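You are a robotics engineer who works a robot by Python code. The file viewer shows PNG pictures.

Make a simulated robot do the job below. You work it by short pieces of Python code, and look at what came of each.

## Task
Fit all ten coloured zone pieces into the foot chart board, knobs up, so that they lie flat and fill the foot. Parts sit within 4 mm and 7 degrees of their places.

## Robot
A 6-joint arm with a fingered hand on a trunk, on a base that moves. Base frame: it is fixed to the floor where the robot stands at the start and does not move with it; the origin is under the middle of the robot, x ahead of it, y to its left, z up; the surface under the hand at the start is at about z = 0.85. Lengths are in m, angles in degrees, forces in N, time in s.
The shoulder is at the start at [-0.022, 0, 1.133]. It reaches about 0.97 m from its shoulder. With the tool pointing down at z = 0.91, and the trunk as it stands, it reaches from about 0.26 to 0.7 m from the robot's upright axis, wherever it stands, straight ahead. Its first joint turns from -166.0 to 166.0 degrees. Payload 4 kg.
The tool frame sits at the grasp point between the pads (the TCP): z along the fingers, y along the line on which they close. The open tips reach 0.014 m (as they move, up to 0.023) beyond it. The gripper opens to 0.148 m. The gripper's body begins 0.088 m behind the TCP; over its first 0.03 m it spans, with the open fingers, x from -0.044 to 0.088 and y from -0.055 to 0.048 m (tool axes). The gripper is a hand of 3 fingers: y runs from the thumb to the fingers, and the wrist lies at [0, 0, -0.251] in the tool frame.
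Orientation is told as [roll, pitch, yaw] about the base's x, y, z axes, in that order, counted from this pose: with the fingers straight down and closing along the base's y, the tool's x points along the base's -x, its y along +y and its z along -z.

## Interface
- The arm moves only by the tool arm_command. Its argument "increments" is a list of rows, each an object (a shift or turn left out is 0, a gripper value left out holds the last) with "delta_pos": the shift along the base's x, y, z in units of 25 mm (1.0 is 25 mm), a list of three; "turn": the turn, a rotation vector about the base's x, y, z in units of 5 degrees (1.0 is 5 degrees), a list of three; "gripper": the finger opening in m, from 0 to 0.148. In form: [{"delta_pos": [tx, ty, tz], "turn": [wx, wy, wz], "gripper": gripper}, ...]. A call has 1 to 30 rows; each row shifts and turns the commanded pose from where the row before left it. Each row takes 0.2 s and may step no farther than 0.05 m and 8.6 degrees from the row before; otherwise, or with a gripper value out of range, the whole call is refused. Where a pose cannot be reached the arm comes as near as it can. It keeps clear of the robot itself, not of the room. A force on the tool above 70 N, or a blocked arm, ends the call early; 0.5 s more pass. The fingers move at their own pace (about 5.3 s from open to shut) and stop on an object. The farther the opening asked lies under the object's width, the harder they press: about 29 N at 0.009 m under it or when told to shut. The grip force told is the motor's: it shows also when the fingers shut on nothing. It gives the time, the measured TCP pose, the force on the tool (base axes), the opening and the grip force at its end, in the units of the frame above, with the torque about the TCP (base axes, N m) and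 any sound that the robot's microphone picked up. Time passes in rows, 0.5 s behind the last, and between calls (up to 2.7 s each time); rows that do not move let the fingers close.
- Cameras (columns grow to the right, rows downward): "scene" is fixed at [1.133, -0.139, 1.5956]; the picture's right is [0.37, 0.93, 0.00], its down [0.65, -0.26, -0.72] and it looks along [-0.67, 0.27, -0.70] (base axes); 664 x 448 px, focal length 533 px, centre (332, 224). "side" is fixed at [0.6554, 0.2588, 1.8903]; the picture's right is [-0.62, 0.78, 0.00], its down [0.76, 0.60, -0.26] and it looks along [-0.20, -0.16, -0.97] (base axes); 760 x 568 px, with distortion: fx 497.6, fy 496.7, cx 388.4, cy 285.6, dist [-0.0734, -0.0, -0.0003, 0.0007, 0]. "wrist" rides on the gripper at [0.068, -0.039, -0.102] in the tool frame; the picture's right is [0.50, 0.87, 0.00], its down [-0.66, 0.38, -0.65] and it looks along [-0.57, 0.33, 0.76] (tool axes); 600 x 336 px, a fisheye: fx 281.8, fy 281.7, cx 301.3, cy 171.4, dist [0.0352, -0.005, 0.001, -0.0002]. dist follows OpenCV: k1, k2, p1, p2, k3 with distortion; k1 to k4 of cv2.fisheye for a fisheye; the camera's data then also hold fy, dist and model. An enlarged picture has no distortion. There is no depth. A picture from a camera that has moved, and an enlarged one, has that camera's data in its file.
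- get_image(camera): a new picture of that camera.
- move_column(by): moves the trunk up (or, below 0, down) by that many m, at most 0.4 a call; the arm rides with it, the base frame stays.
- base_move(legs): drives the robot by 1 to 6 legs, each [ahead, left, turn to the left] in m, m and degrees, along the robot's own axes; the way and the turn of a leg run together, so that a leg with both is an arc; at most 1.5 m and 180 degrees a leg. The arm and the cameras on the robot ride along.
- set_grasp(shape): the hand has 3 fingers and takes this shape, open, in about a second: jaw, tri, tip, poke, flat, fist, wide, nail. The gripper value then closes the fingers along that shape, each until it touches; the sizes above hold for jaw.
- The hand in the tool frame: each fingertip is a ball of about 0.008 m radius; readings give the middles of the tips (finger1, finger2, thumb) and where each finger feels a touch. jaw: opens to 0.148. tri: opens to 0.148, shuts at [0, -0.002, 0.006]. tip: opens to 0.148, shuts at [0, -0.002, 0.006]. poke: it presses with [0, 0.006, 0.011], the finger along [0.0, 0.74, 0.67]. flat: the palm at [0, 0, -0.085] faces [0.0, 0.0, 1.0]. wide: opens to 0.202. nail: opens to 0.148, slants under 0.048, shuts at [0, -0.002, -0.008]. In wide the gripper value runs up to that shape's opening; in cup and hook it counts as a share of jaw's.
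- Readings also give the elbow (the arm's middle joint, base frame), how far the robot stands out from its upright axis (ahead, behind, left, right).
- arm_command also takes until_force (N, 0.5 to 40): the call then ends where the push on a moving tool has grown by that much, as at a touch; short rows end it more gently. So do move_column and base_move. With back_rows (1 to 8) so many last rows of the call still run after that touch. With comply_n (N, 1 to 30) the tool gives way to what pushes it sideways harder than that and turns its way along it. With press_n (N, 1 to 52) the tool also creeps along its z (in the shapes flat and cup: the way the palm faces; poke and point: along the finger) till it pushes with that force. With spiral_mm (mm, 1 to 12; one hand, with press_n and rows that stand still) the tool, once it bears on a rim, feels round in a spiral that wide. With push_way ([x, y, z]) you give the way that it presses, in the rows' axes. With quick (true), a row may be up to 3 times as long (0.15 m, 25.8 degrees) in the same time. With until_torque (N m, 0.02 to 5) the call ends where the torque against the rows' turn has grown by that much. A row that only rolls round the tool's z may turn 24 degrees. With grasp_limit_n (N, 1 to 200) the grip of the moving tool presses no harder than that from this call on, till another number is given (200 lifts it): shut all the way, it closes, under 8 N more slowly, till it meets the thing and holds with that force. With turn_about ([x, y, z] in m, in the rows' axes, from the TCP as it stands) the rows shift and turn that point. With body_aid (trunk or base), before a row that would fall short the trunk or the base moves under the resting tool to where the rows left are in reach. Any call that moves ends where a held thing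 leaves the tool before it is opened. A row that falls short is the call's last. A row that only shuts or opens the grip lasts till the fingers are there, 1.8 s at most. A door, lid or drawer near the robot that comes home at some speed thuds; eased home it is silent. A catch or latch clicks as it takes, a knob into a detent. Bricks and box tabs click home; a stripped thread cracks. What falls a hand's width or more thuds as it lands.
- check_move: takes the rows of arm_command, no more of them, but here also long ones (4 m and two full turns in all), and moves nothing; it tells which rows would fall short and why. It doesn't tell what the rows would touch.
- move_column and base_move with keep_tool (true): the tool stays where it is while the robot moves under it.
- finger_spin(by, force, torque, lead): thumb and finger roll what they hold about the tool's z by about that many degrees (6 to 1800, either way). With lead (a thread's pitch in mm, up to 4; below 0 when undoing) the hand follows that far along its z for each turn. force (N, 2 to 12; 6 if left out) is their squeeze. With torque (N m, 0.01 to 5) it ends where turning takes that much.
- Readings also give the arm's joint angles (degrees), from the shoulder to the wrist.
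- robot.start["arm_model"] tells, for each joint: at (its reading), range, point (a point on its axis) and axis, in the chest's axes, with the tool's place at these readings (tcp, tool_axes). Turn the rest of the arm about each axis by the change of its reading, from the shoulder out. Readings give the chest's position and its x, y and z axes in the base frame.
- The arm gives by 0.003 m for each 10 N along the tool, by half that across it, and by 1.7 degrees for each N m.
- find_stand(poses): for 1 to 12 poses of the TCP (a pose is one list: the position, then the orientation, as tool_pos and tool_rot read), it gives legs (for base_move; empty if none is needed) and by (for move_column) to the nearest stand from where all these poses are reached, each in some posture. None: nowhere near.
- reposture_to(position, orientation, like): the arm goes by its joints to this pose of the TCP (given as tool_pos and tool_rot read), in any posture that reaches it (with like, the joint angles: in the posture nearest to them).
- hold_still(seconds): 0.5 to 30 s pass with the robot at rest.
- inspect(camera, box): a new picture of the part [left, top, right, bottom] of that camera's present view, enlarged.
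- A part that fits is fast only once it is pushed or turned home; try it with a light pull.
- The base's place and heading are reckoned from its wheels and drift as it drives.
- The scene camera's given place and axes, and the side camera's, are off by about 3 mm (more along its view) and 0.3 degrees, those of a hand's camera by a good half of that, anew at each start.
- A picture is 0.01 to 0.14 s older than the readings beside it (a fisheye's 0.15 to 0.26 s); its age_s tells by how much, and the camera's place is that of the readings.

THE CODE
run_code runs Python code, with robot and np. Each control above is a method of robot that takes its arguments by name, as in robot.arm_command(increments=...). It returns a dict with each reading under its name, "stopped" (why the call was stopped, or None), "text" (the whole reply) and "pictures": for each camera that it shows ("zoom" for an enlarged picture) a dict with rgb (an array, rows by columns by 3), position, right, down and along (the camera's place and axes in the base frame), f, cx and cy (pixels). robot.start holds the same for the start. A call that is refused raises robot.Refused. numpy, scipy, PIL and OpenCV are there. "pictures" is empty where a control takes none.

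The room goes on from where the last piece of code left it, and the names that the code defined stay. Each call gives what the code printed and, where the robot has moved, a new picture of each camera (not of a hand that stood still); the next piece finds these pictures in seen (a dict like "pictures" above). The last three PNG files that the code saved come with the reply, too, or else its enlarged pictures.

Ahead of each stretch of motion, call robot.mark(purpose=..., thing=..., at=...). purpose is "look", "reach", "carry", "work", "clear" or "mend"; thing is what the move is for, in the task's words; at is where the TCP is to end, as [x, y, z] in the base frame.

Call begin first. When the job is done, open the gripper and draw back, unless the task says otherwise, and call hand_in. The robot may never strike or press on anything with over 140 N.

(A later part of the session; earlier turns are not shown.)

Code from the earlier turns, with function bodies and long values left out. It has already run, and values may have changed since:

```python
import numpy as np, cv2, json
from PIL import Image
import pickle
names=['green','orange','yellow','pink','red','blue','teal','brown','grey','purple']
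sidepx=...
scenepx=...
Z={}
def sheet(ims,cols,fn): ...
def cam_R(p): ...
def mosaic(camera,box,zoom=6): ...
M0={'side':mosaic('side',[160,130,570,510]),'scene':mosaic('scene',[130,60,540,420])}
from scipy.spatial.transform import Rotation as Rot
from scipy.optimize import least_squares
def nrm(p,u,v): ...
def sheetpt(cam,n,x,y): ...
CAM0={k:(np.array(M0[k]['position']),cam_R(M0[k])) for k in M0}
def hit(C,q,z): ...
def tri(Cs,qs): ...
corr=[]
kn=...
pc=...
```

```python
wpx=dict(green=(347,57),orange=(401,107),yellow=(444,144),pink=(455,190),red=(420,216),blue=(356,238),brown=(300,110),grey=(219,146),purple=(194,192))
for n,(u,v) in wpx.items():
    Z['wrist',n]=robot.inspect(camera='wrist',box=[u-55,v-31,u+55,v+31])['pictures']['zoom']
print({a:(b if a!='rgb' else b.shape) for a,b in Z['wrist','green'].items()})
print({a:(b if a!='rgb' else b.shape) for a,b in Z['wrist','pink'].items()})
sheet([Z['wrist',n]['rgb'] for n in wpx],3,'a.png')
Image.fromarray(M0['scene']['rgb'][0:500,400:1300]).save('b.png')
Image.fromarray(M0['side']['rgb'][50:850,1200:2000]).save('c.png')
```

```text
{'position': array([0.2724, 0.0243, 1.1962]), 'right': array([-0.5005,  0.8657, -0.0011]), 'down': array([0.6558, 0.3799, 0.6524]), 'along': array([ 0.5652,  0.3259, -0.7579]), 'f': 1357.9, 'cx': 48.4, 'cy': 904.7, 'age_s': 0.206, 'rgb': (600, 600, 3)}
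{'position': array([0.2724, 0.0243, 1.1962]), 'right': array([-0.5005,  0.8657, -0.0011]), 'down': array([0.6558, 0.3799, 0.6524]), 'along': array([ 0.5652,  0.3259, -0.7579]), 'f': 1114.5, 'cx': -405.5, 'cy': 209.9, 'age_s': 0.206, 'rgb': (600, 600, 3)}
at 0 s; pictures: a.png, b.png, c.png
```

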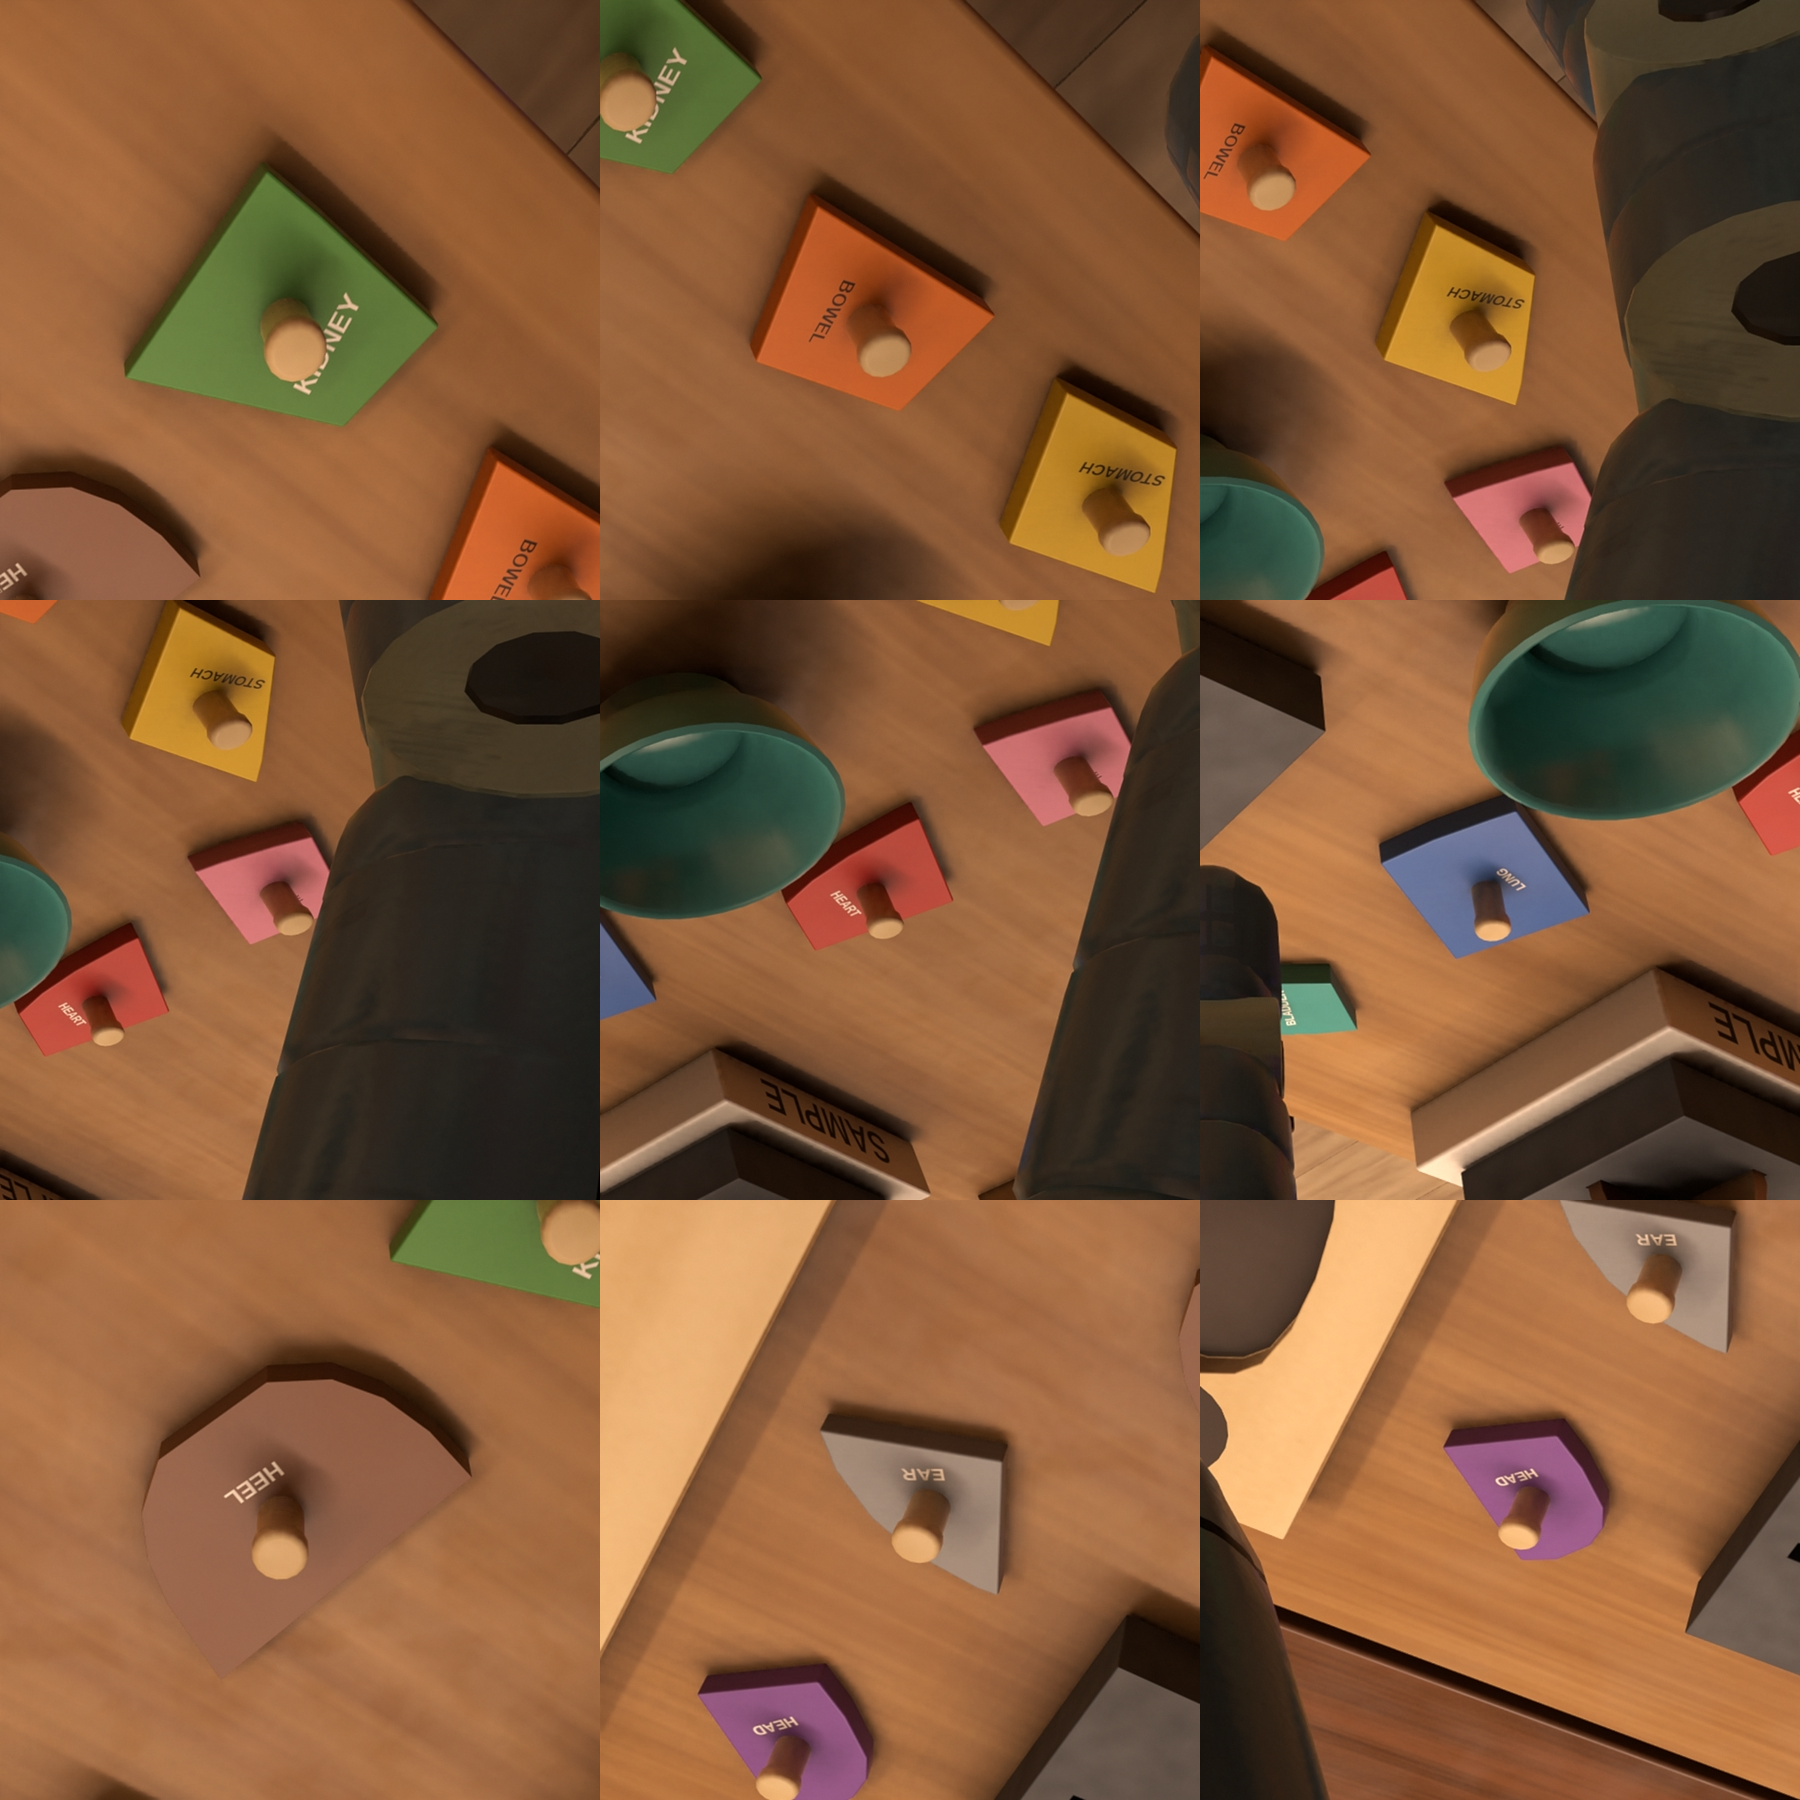

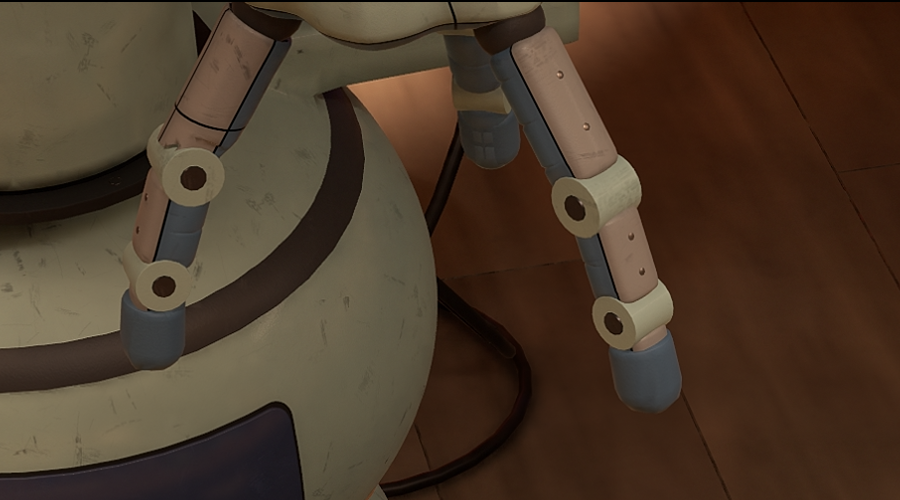

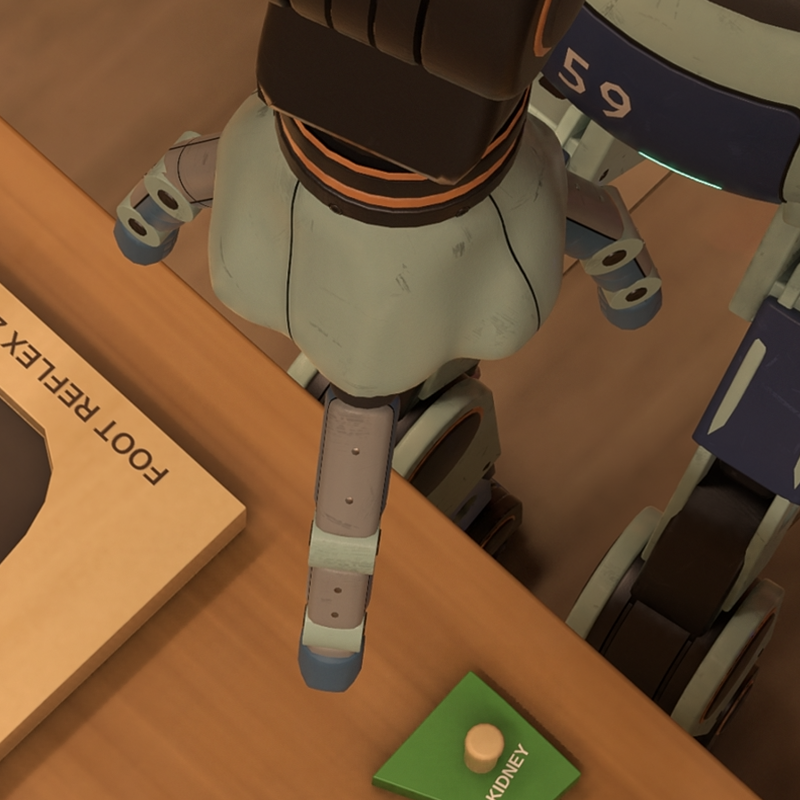

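```python
wn=list(wpx)
def wpt(x,y):
    i=int(y//600)*3+int(x//600); return nrm(Z['wrist',wn[i]],x%600+.5,y%600+.5)
pw=Z['wrist','green']; CAM0['wrist']=(np.array(pw['position']),cam_R(pw))
extra=dict(brown=[((1525,584),(1470,504)),((1321,727),(1494,697))],grey=[((140,924),(80,1024)),((273,970),(216,941)),((225,1103),(324,1038))],purple=[((546,914),(479,1015)),((666,915),(559,906)),((549,1085),(677,1100))])
corr=corr[:48]
for n,L in extra.items():
    for a,b in L: corr.append(('piece',n,sheetpt('side',n,*a),sheetpt('scene',n,*b)))
pts=[dict(c=c,n=n,obs={'side':s,'scene':q}) for c,n,s,q in corr]
for p in pts: p['X']=tri([CAM0['side'],CAM0['scene']],[p['obs']['side'],p['obs']['scene']])[0]
wc=[(266,169),(438,325),(343,426),(125,376),(818,207),(994,315),(900,410),(756,360),(1435,225),(1535,274),(1516,405),(1385,359),(984,745),(1109,708),(1043,826),(917,821),(953,899),(815,949),(786,904),(1516,811),(1589,911),(1457,958),(1382,863),(472,1476),(221,1677),(820,1431),(1002,1461),(997,1594),(1443,1447),(1557,1436)]
wk=[(295,351),(885,354),(1489,353),(1093,802),(886,926),(1493,929),(280,1556),(916,1544),(1518,1536)]
for cls,L,z in(('piece',wc,.862),('knob',wk,.882)):
    for a in L:
        q=wpt(*a); X=hit(CAM0['wrist'],q,z)
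        c=[p for p in pts if p['c']==cls]; d=[np.linalg.norm(p['X']-X) for p in c]
        c[int(np.argmin(d))]['obs']['wrist']=q
def proj(C,X):
    Y=(np.asarray(X)-C[0])@C[1].T; return Y[...,:2]/Y[...,2:3]
def adj(C,d): return (C[0]+C[1].T@d[:3], Rot.from_rotvec(d[3:]).as_matrix()@C[1])
cams=['side','scene','wrist']; cl=['board','piece','knob']
sig={'side':np.r_[.003,.003,.005,[np.radians(.3)]*3],'scene':np.r_[.003,.003,.005,[np.radians(.3)]*3],'wrist':np.r_[.0017,.0017,.003,[np.radians(.17)]*3]}
def res(x,ret=False):
    C={k:adj(CAM0[k],x[6*i:6*i+6]) for i,k in enumerate(cams)}
    zz=dict(zip(cl,x[18:21])); r=[x[6*i:6*i+6]/sig[k] for i,k in enumerate(cams)]
    for j,p in enumerate(pts):
        X=np.r_[x[21+2*j:23+2*j],zz[p['c']]]
        for k,q in p['obs'].items():
            r.append((proj(C[k],X)-q)*(1200 if k=='wrist' else 3000)/(2 if p['c']=='knob' else 1))
    return (C,zz) if ret else np.concatenate(r)
x0=np.r_[np.zeros(18),.874,.862,.882,np.concatenate([p['X'][:2] for p in pts])]
s=least_squares(res,x0,x_scale=1e-3)
CAM,zz=res(s.x,True); print(zz,np.sqrt(np.mean(s.fun[18:]**2)),np.abs(s.fun[18:]).max())
cov=np.linalg.inv(s.jac.T@s.jac); sd=np.sqrt(np.diag(cov))
for i,k in enumerate(cams): print(k,s.x[6*i:6*i+3]*1000,np.degrees(s.x[6*i+3:6*i+6]),sd[6*i:6*i+3]*1000,np.degrees(sd[6*i+3:6*i+6]))
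print(sd[18:25]*1000)
for j,p in enumerate(pts):
    p['X']=np.r_[s.x[21+2*j:23+2*j],zz[p['c']]]
    if p['c']=='knob' or j<4: print(p['n'],p['X'])
B=[p['X'] for p in pts[:4]]; print([np.linalg.norm(B[i]-B[i-1]) for i in range(4)])
# fingertips
R0=np.diag([-1.,1,-1]); T=np.array(robot.start['tool_pos'])
for t in robot.start['fingertips']:
    X=T+R0@np.array(t)
    print(X, proj(CAM['scene'],X)*3200+[M0['scene']['cx']-400,M0['scene']['cy']], proj(CAM['side'],X)*3000+[M0['side']['cx']-1200,M0['side']['cy']-50])
```

```text
{'board': np.float64(0.8710488491157867), 'piece': np.float64(0.8607269830720046), 'knob': np.float64(0.879984057617291)} 0.4988133290044036 1.8681484105498303
side [ 1.7853  0.4682 -0.8166] [-0.1358 -0.0723 -0.1001] [1.9464 2.1115 3.3381] [0.1045 0.0933 0.1149]
scene [ 0.2828 -1.0873 -0.104 ] [ 0.0634 -0.2843  0.0259] [1.9751 2.0623 3.4762] [0.0418 0.0908 0.0855]
wrist [-0.8324 -0.2115  0.7158] [ 0.0712 -0.0418  0.0034] [1.4896 1.617  1.9835] [0.0633 0.0862 0.0923]
[2.4446 2.4406 2.3949 1.8366 1.855  1.7652 1.5913]
b [ 0.2973 -0.1802  0.871 ]
b [0.3169 0.0021 0.871 ]
b [ 0.7162 -0.0404  0.871 ]
b [ 0.6967 -0.2228  0.871 ]
green [0.3371 0.1255 0.88  ]
orange [0.356  0.2278 0.88  ]
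yellow [0.3653 0.337  0.88  ]
pink [0.418  0.4395 0.88  ]
red [0.5093 0.4294 0.88  ]
blue [0.6231 0.3565 0.88  ]
teal [0.7439 0.3259 0.88  ]
brown [0.4351 0.1098 0.88  ]
grey [0.5389 0.0397 0.88  ]
purple [0.6601 0.0329 0.88  ]
[np.float64(0.40166679757042134), np.float64(0.18336349801604615), np.float64(0.401527817663658), np.float64(0.1834040145643698)]
[0.2689 0.1049 1.0886] [494.6388 145.9068] [627.8242 303.3064]
[0.4103 0.1051 1.0888] [650.1407 384.4747] [332.532  661.4931]
[ 0.3398 -0.0183  1.0889] [158.6279 344.396 ] [147.9191 238.5812]
at 0 s; pictures: none, as the robot has not moved
```

```python
def sample(pic,C,X,interp=cv2.INTER_CUBIC):
    q=proj(C,X); u=(q[...,0]*pic['f']+pic['cx']-.5).astype(np.float32); v=(q[...,1]*pic['f']+pic['cy']-.5).astype(np.float32)
    return cv2.remap(pic['rgb'],u,v,interp)
def grid(c,half,res_,z):
    # picture: up = +x, left = +y
    hx,hy=(half,half) if np.isscalar(half) else half
    xs=c[0]+hx-(np.arange(int(round(2*hx/res_)))+.5)*res_; ys=c[1]+hy-(np.arange(int(round(2*hy/res_)))+.5)*res_
    XX,YY=np.meshgrid(xs,ys,indexing='ij'); return np.stack([XX,YY,np.full_like(XX,z)],-1)
def topx(P,c,half,res_):
    hx,hy=(half,half) if np.isscalar(half) else half
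    P=np.asarray(P); return np.stack([(c[1]+hy-P[...,1])/res_-.5,(c[0]+hx-P[...,0])/res_-.5],-1)
def frompx(p,c,half,res_):
    hx,hy=(half,half) if np.isscalar(half) else half
    p=np.asarray(p,float); return np.stack([c[0]+hx-(p[...,1]+.5)*res_,c[1]+hy-(p[...,0]+.5)*res_],-1)
K={p['n']:p['X'][:2].copy() for p in pts if p['c']=='knob'}
ZP,ZB=zz['piece'],zz['board']
sheet([sample(M0['side'],CAM['side'],grid(K[n],.055,.00025,ZP)) for n in names],4,'a.png')
sheet([sample(M0['scene'],CAM['scene'],grid(K[n],.055,.00025,ZP)) for n in names],4,'b.png')
BC=np.array([.5,-.11]); BH=(.18,.09)
sheet([sample(M0[k],CAM[k],grid(BC,BH,.00025,ZB)) for k in ('side','scene')],2,'c.png')
```

```text
at 0 s; pictures: a.png, b.png, c.png
```

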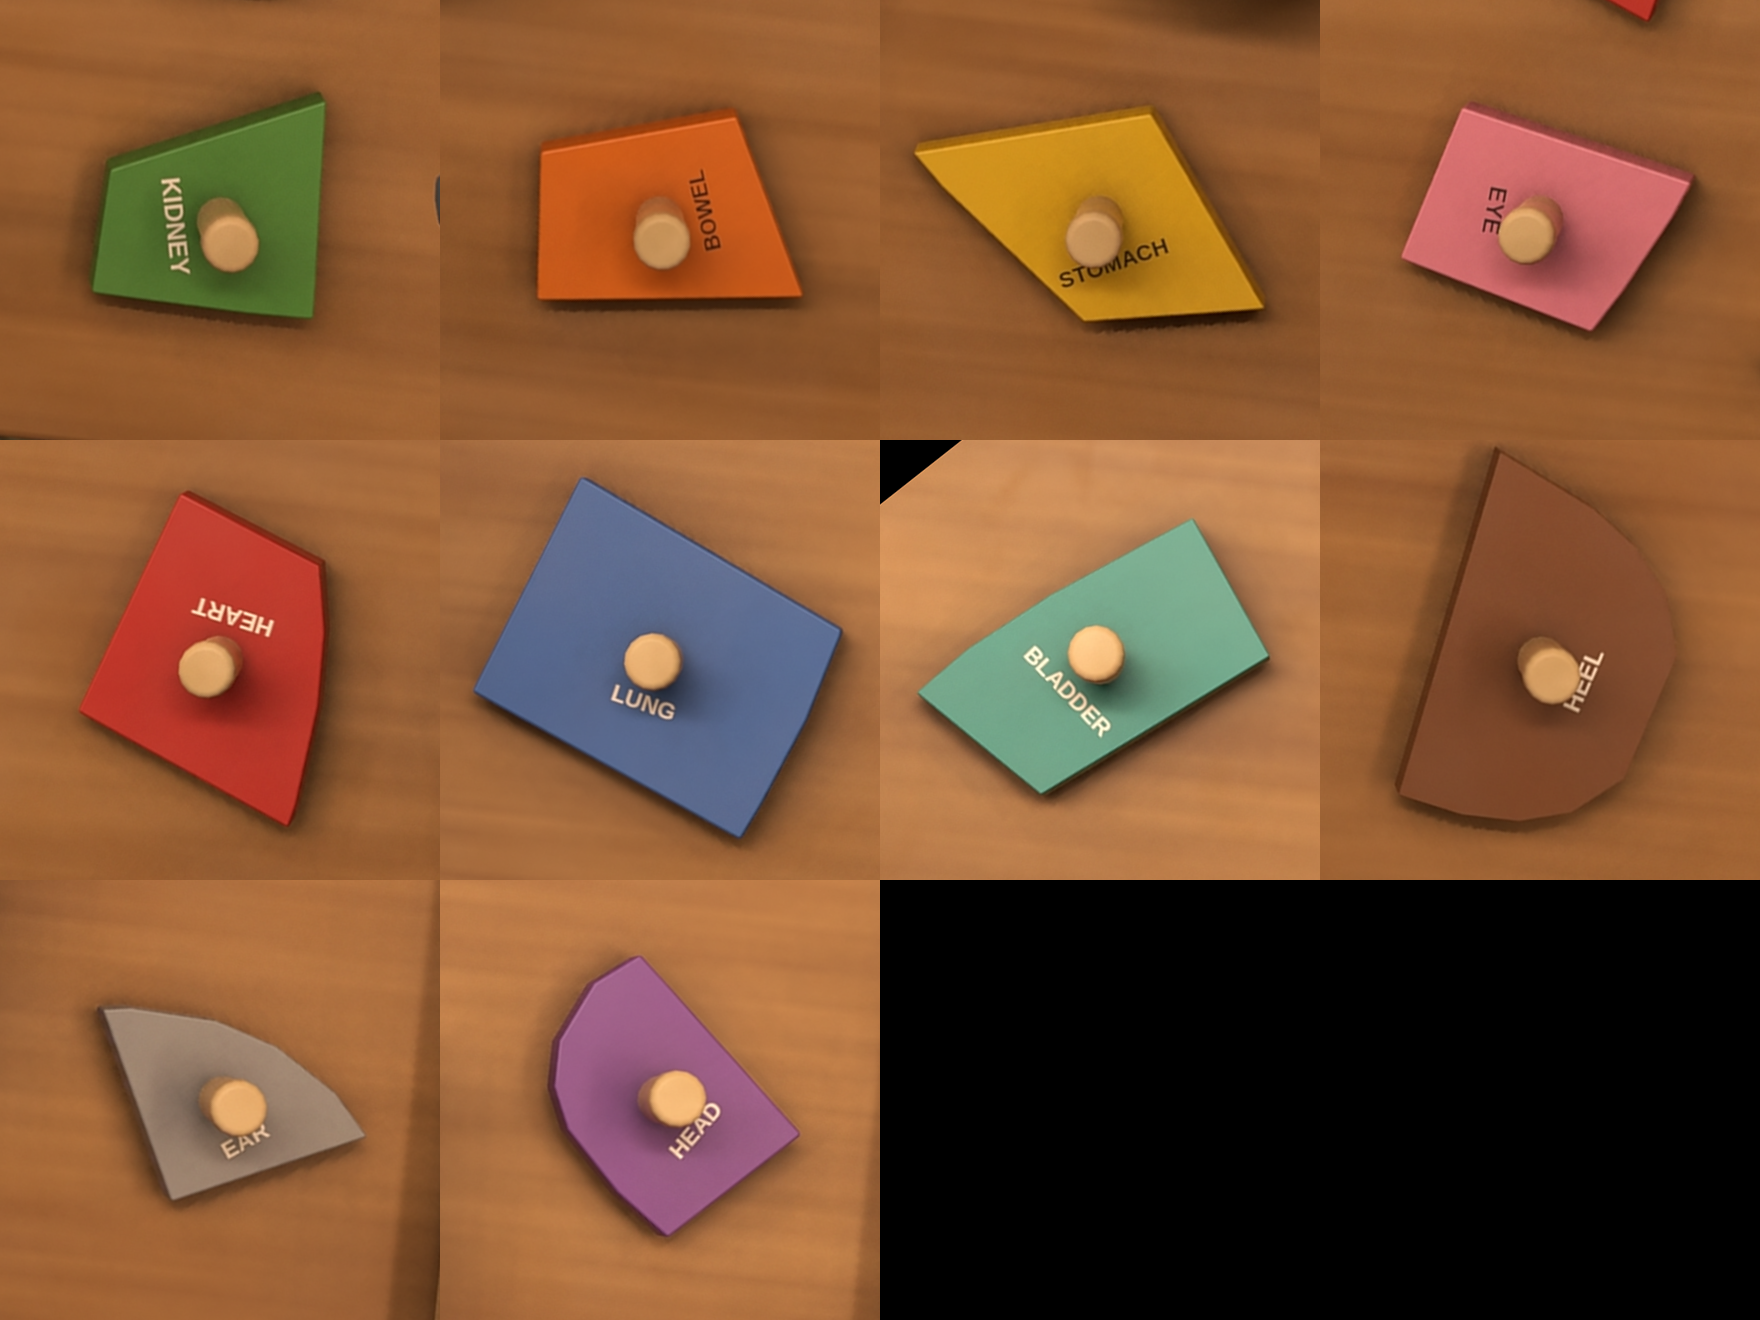

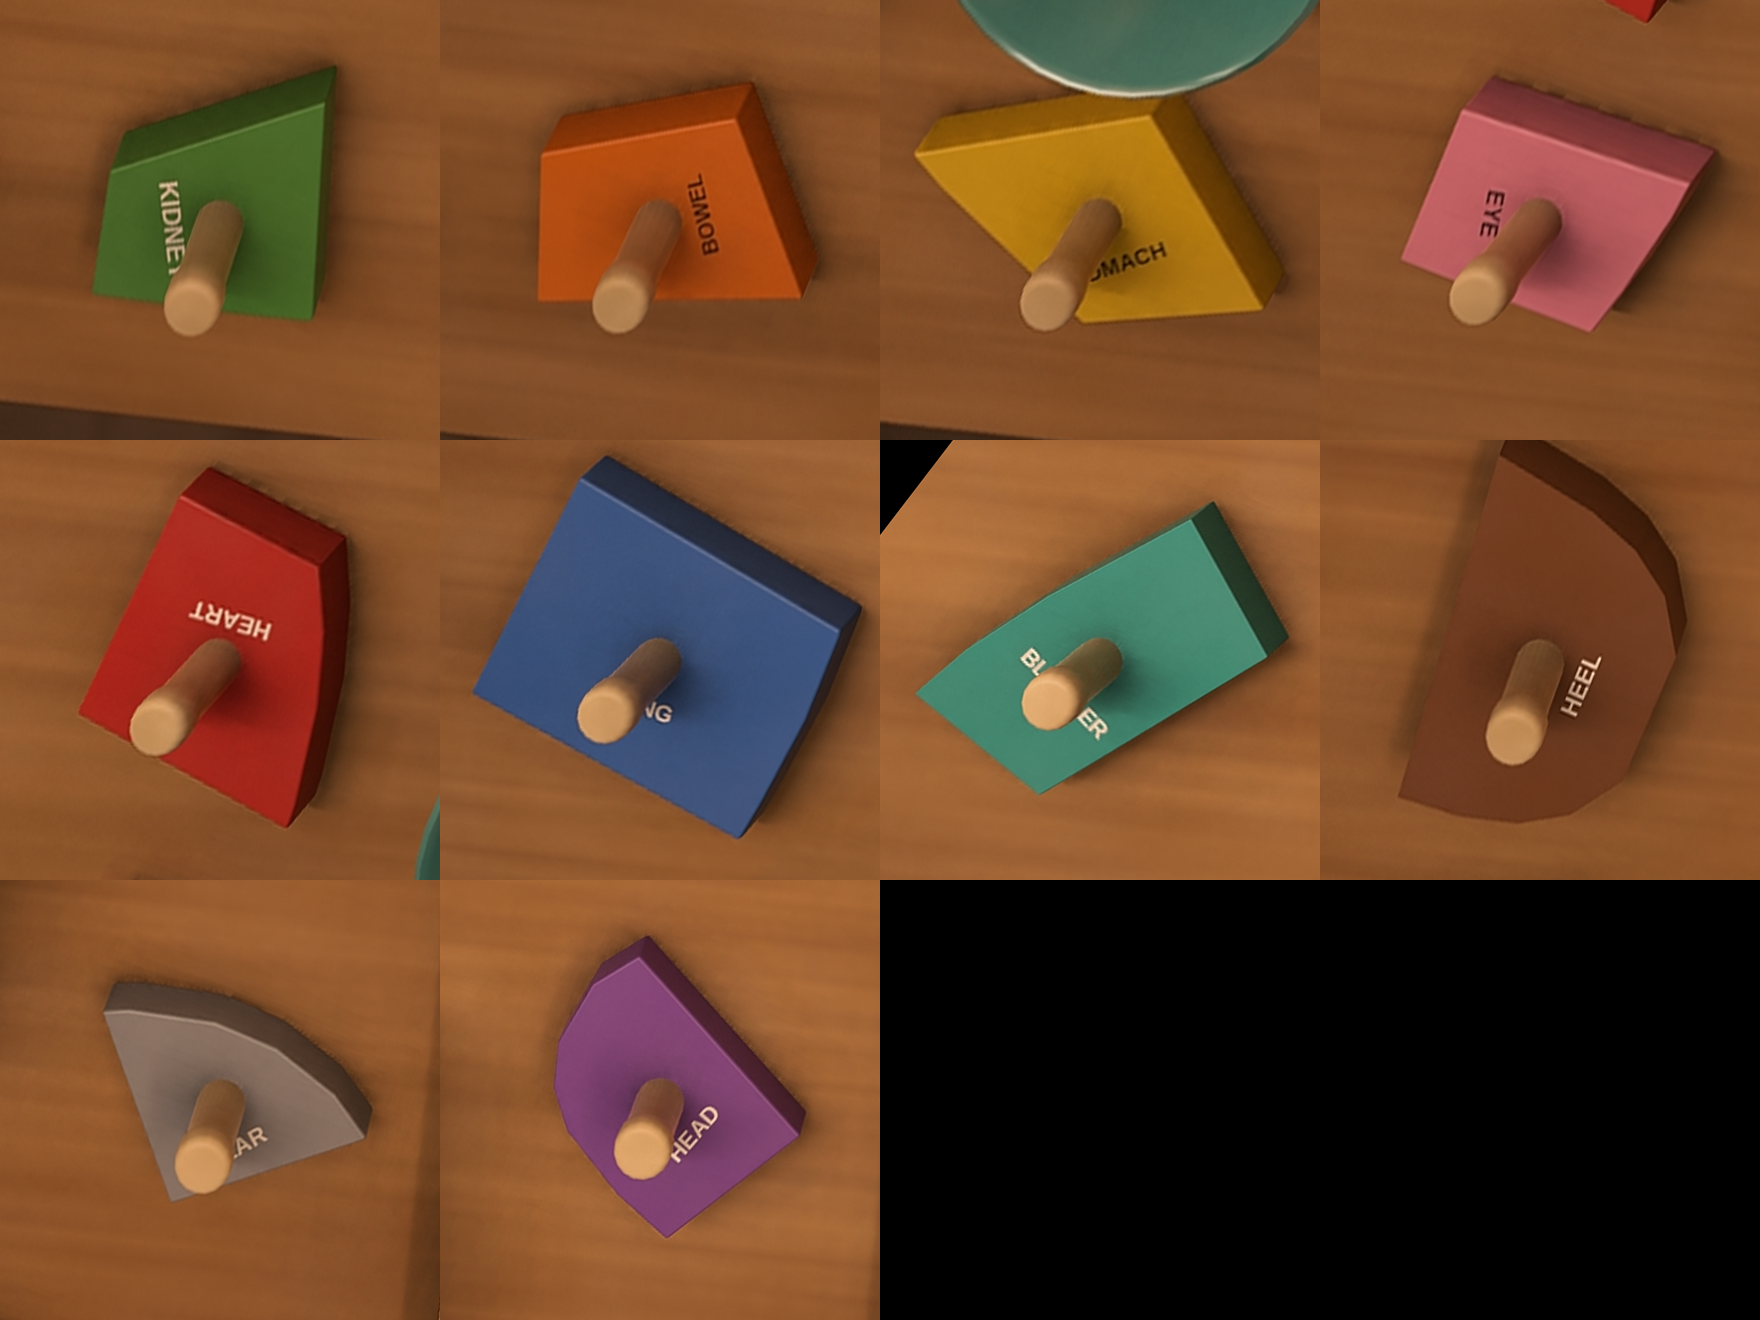

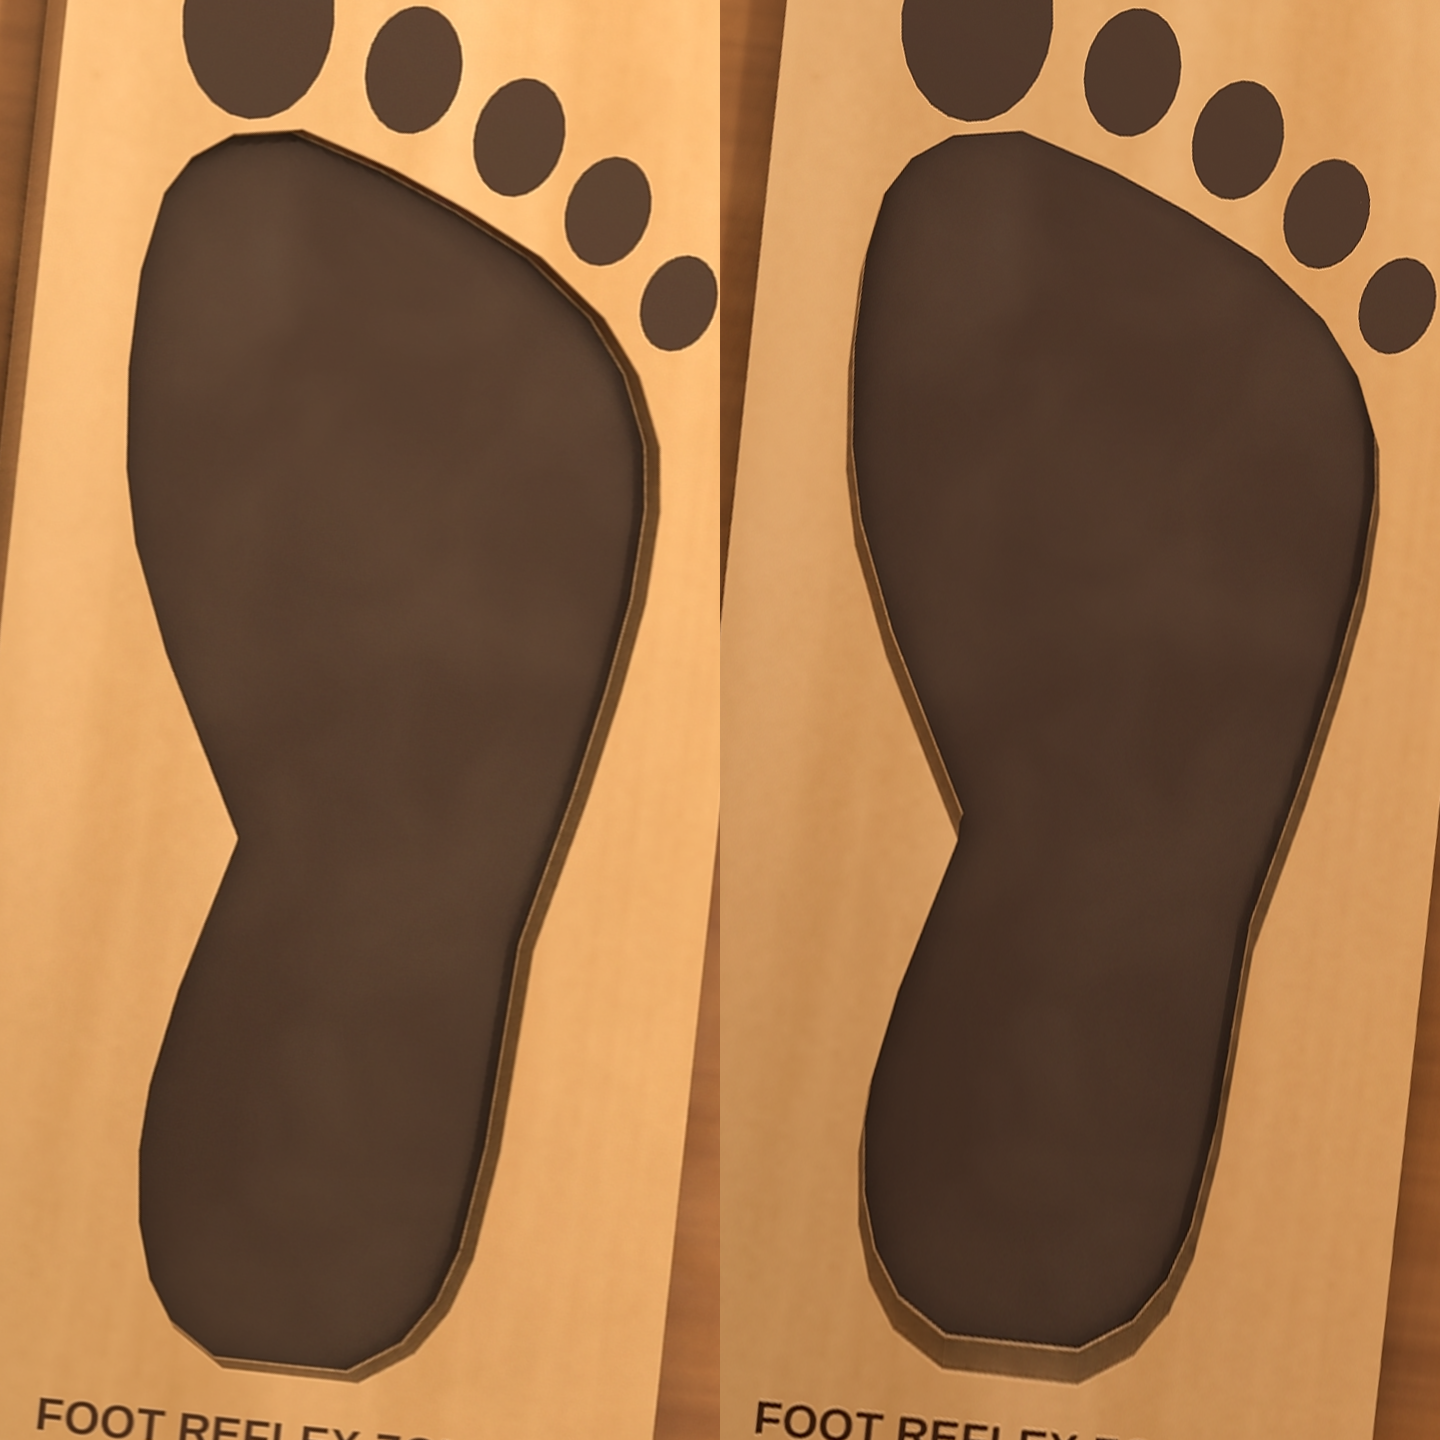

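```python
PP=dict(green=[(110,171),(325,101),(312,318),(92,290)],
orange=[(542,154),(737,118),(802,295),(538,298)],
yellow=[(915,153),(1150,114),(1262,308),(1084,321),(947,190)],
pink=[(1463,109),(1690,182),(1637,268),(1591,330),(1402,258)],
red=[(182,495),(320,566),(324,632),(316,712),(289,825),(80,711)],
blue=[(582,478),(841,631),(806,718),(739,837),(474,691)],
teal=[(1192,519),(1269,656),(1040,793),(918,692),(968,649),(1052,595)],
brown=[(1500,452),(1594,509),(1636,548),(1666,594),(1677,655),(1624,778),(1572,812),(1518,821),(1461,814),(1400,795)],
grey=[(104,1010),(130,1009),(217,1022),(277,1048),(334,1093),(365,1136),(173,1199)],
purple=[(640,957),(799,1134),(668,1236),(620,1193),(569,1128),(555,1087),(560,1040),(593,985)])
def ccw(P):
    a=np.sum(P[:,0]*np.roll(P[:,1],-1)-P[:,1]*np.roll(P[:,0],-1)); return P if a>0 else P[::-1]
POLY={}
for i,n in enumerate(names):
    POLY[n]=ccw(frompx(np.array(PP[n])-[440*(i%4),440*(i//4)],K[n],.055,.00025))
REC=ccw(frompx([(234,133),(302,129),(390,170),(468,211),(540,258),(605,319),(639,376),(659,447),(660,512),(645,600),(611,720),(573,840),(534,948),(516,1050),(500,1150),(476,1250),(449,1308),(414,1353),(358,1382),(220,1368),(171,1326),(149,1278),(139,1220),(139,1152),(149,1085),(178,990),(237,838),(168,660),(135,544),(127,467),(129,375),(141,272),(163,195),(192,157)],BC,BH,.00025))
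def dens(P,step=.002,margin=0.):
    out=[];nn=[];ei=[]
    for i,(a,b) in enumerate(zip(P,np.roll(P,-1,0))):
        L=np.linalg.norm(b-a); t=(b-a)/L
        if L<=2*margin: continue
        k=max(1,int((L-2*margin)/step)); ss=margin+(np.arange(k)+(.5 if margin else 0))*(L-2*margin)/k
        out.append(a+ss[:,None]*t); nn.append(np.tile([t[1],-t[0]],(k,1))); ei+= [i]*k
    return np.concatenate(out),np.concatenate(nn),np.array(ei)
def sdf(P,Q):
    a=P[None];b=np.roll(P,-1,0)[None];q=Q[:,None]
    e=b-a;t=np.clip(((q-a)*e).sum(-1)/(e*e).sum(-1),0,1); d=np.linalg.norm(q-a-t[...,None]*e,axis=-1).min(1)
    c=((a[...,1]>q[...,1])!=(b[...,1]>q[...,1]))&(q[...,0]<e[...,0]*(q[...,1]-a[...,1])/(e[...,1]+1e-15)+a[...,0])
    return np.where(c.sum(1)%2==1,-d,d)
def R2(deg): a=np.radians(deg); return np.array([[np.cos(a),-np.sin(a)],[np.sin(a),np.cos(a)]])
# check recess edge against the picture
Q,N,E=dens(REC,.001,.001); offs=np.arange(-.0012,.00121,.00005)
X=Q[:,None]+N[:,None]*offs[None,:,None]; X=np.concatenate([X,np.full(X.shape[:2]+(1,),ZB)],-1)
for k in('side','scene'):
    I=sample(M0[k],CAM[k],X).astype(float).sum(-1)
    print(k,np.array([offs[np.argmax(np.convolve(np.gradient(I[E==e].mean(0)),np.ones(7),'same'))]*1000 for e in range(len(REC))]).round(2))
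LOC={n:POLY[n]-K[n] for n in names}
rot0=dict(green=78,orange=-107,yellow=-24.5,pink=92,red=-171.5,blue=10,teal=39,brown=-73,grey=-33,purple=-55)
pos0=dict(purple=(230,270),pink=(410,310),grey=(560,380),red=(250,520),blue=(500,580),yellow=(300,740),green=(480,800),teal=(260,1010),orange=(440,1040),brown=(310,1250))
TG={n:np.r_[frompx(pos0[n],BC,BH,.00025),rot0[n]] for n in names}
def placed(n,t): return LOC[n]@R2(t[2]).T+t[:2]
COL=dict(green=(60,160,50),orange=(240,110,20),yellow=(240,200,30),pink=(240,130,170),red=(220,30,30),blue=(60,100,220),teal=(60,200,170),brown=(150,90,50),grey=(170,170,170),purple=(170,70,190))
def drawlay(TG,pic=None,cam='side',fn='a.png'):
    im=sample(pic or M0[cam],CAM[cam],grid(BC,BH,.00025,ZB)).copy()
    for n,t in TG.items():
        cv2.polylines(im,[np.round(topx(placed(n,t),BC,BH,.00025)*16).astype(np.int32)],True,COL[n],1,cv2.LINE_AA,4)
        cv2.circle(im,tuple(np.round(topx(t[:2],BC,BH,.00025)).astype(int).tolist()),4,COL[n],-1)
    if fn: Image.fromarray(im).save(fn)
    return im
DL={n:dens(LOC[n],.004)[0] for n in names}
def lres(x,g):
    T=x.reshape(-1,3)*[1e-3,1e-3,1]; P=[placed(n,t) for n,t in zip(names,T)]; D=[DL[n]@R2(t[2]).T+t[:2] for n,t in zip(names,T)]
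    allD=np.concatenate(D); idx=np.concatenate([[i]*len(d) for i,d in enumerate(D)])
    r=[np.maximum(0,g+sdf(REC,allD)*1000)*1.414]
    for i in range(10): r.append(np.maximum(0,g-sdf(P[i],allD[idx!=i])*1000))
    return np.concatenate(r)
x=np.concatenate([TG[n]*[1000,1000,1] for n in names])
for g in (2,3.5): x=least_squares(lres,x,args=(g,),max_nfev=40).x
TG={n:t for n,t in zip(names,x.reshape(-1,3)*[1e-3,1e-3,1])}
def gaps(TG):
    for n in TG:
        D=dens(placed(n,TG[n]),.001)[0]
        gg={m:round(min(sdf(placed(m,TG[m]),D).min(),sdf(placed(n,TG[n]),placed(m,TG[m])).min())*1000,1) for m in TG if m!=n}
        print(n,TG[n],'wall',round(-sdf(REC,D).max()*1000,1),{m:float(v) for m,v in gg.items() if v<7})
gaps(TG); drawlay(TG)
```

```text
side [ 0.15  0.1   0.35  0.25  0.15  0.05 -0.15 -0.05  0.05  0.1   0.1   0.1  -0.2  -0.2  -0.    0.05  0.25  0.25 -0.1  -0.   -0.   -0.1   0.25  0.45  0.05 -0.05
 -0.   -0.05  0.15  0.25  0.4   0.3  -0.05 -0.  ]
scene [ 0.05  0.1   0.4   0.3   0.25  0.2   0.1  -0.1  -0.    0.15  0.25  0.3   0.15 -0.05  0.25  0.35  0.3   0.2  -0.15 -0.   -0.1  -0.05  0.25  0.4  -0.05 -0.2
 -0.35 -0.4  -0.15 -0.05  0.05 -0.05 -0.4  -0.2 ]
green [ 0.4787 -0.1421 77.9566] wall 0.7 {'orange': 1.1, 'yellow': 1.2, 'blue': 1.1}
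orange [   0.4205   -0.1267 -109.192 ] wall 1.1 {'green': 1.1, 'yellow': 1.7, 'teal': 1.2, 'brown': 1.2}
yellow [  0.4927  -0.0949 -24.3725] wall 1.0 {'green': 1.2, 'orange': 1.7, 'red': 1.0, 'blue': 1.1, 'teal': 1.3}
pink [ 0.6039 -0.1214 95.4944] wall 0.8 {'red': 1.3, 'blue': 1.0, 'grey': 1.4, 'purple': 1.2}
red [   0.5566   -0.0794 -168.7229] wall 1.0 {'yellow': 1.0, 'pink': 1.3, 'blue': 1.3, 'purple': 1.3}
blue [ 0.5362 -0.1414 12.8827] wall 1.0 {'green': 1.1, 'yellow': 1.1, 'pink': 1.0, 'red': 1.3, 'grey': 1.1}
teal [ 0.4282 -0.0855 40.6417] wall 0.9 {'orange': 1.2, 'yellow': 1.3, 'brown': 1.4}
brown [  0.3678  -0.0979 -72.754 ] wall 0.3 {'orange': 1.2, 'teal': 1.4}
grey [  0.5834  -0.1594 -35.5479] wall 0.9 {'pink': 1.4, 'blue': 1.1}
purple [  0.6165  -0.0812 -54.5337] wall 0.9 {'pink': 1.2, 'red': 1.3}
at 0 s; pictures: a.png
```

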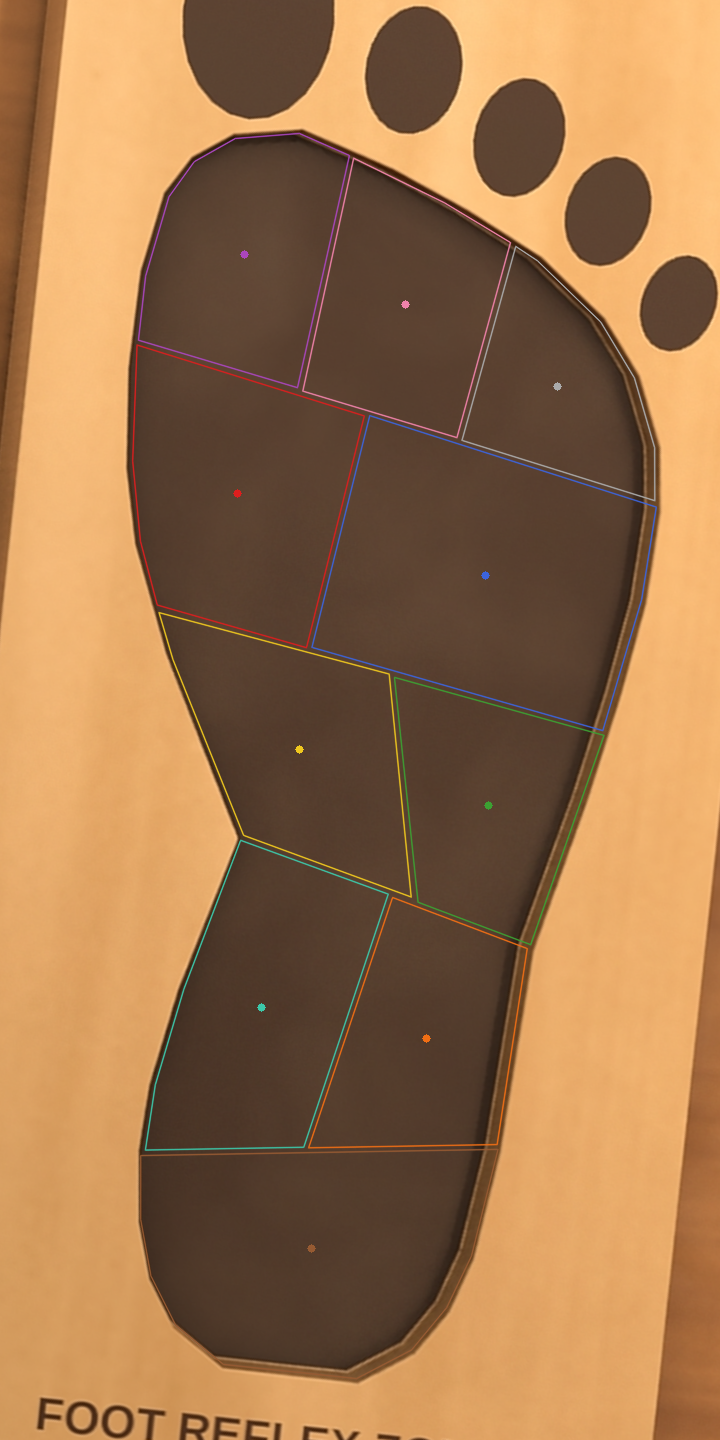

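```python
poses=[[*K[n],.88,0,0,-90] for n in names]+[[*TG['grey'][:2],.89,0,0,-90],[*TG['purple'][:2],.89,0,0,-90]]
poses=[[float(v) for v in p] for p in poses]
r=robot.find_stand(poses=poses); print({k:v for k,v in r.items() if k!='pictures'})
for n in ['teal','blue','red','purple']:
    r=robot.find_stand(poses=[[float(K[n][0]),float(K[n][1]),.88,0,0,-90]]); print(n,r['text'])
    d=(np.r_[K[n],.88]-np.array(robot.start['tool_pos']))/.025
    print(robot.check_move(increments=[dict(delta_pos=d.tolist())])['text'])
sheet([sample(M0['side'],CAM['side'],grid((.42,.15),(.45,.45),.001,.851))],1,'a.png')
a=robot.inspect(camera='scene',box=[100,0,400,230])['pictures']['zoom']; b=robot.inspect(camera='side',box=[370,30,630,270])['pictures']['zoom']
Image.fromarray(a['rgb']).save('b.png'); Image.fromarray(b['rgb']).save('c.png')
def rawq(cam,u,v):
    p=robot.start['pictures'][cam]
    if cam=='scene': return nrm(p,u,v)
    return cv2.undistortPoints(np.array([[[u,v]]],float),np.array([[p['f'],0,p['cx']],[0,p['fy'],p['cy']],[0,0,1]]),np.array(p['dist']))[0,0]
for nm,s_,c_ in [('bowl',(456.5,363),(417,206)),('sample bowl',(495,561),(631,201)),('block',(364,332),(339,266))]:
    print(nm,tri([CAM['side'],CAM['scene']],[rawq('side',*s_),rawq('scene',*c_)]))
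```

```text
{'stopped': None, 'text': 'legs: [[0.15, 0.15, 0.0]]\nby: -0.2', 'legs': [[0.15, 0.15, 0.0]], 'by': -0.2}
teal legs: [[0.225, 0.225, 0.0]]
by: -0.1
would fall short: row 1 (row 1: the arm is stretched; short by 0.122 m and 0.0 degrees; no clear posture reaches the last pose from here; it does with the base 0.2 m ahead and 0.0 to the left; with body_aid the robot looks for a place from which the rows are in reach)
fingertips at the last pose, as now bent (base frame): [[0.673, 0.367, 0.873], [0.815, 0.367, 0.873], [0.744, 0.244, 0.873]]
blue legs: [[0.15, 0.15, 0.0]]
by: 0.0
would fall short: row 1 (row 1: the arm is stretched; short by 0.015 m and 0.0 degrees; no clear posture reaches the last pose from here; it does with the base 0.1 m ahead and 0.0 to the left; it does with the tool turned by [21.0, -21.0, 0.0] degrees about the base axes; with body_aid the robot looks for a place from which the rows are in reach)
fingertips at the last pose, as now bent (base frame): [[0.552, 0.397, 0.873], [0.694, 0.397, 0.873], [0.623, 0.274, 0.873]]
red legs: [[0.075, 0.075, 0.0]]
by: 0.0
every row is in reach
fingertips at the last pose, as now bent (base frame): [[0.438, 0.47, 0.873], [0.58, 0.47, 0.873], [0.509, 0.347, 0.873]]
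purple legs: [[0.15, 0.15, 0.0]]
by: 0.0
every row is in reach
fingertips at the last pose, as now bent (base frame): [[0.589, 0.074, 0.873], [0.731, 0.074, 0.873], [0.66, -0.049, 0.873]]
bowl (array([0.4879, 0.3018, 0.9009]), np.float64(0.0010686515364053606))
sample bowl (array([0.7273, 0.534 , 1.0365]), np.float64(0.0022056384445960876))
block (array([0.5496, 0.1138, 0.87  ]), np.float64(0.0019284888958775118))
at 0 s; pictures: scene, wrist, side, a.png, b.png, c.png
```

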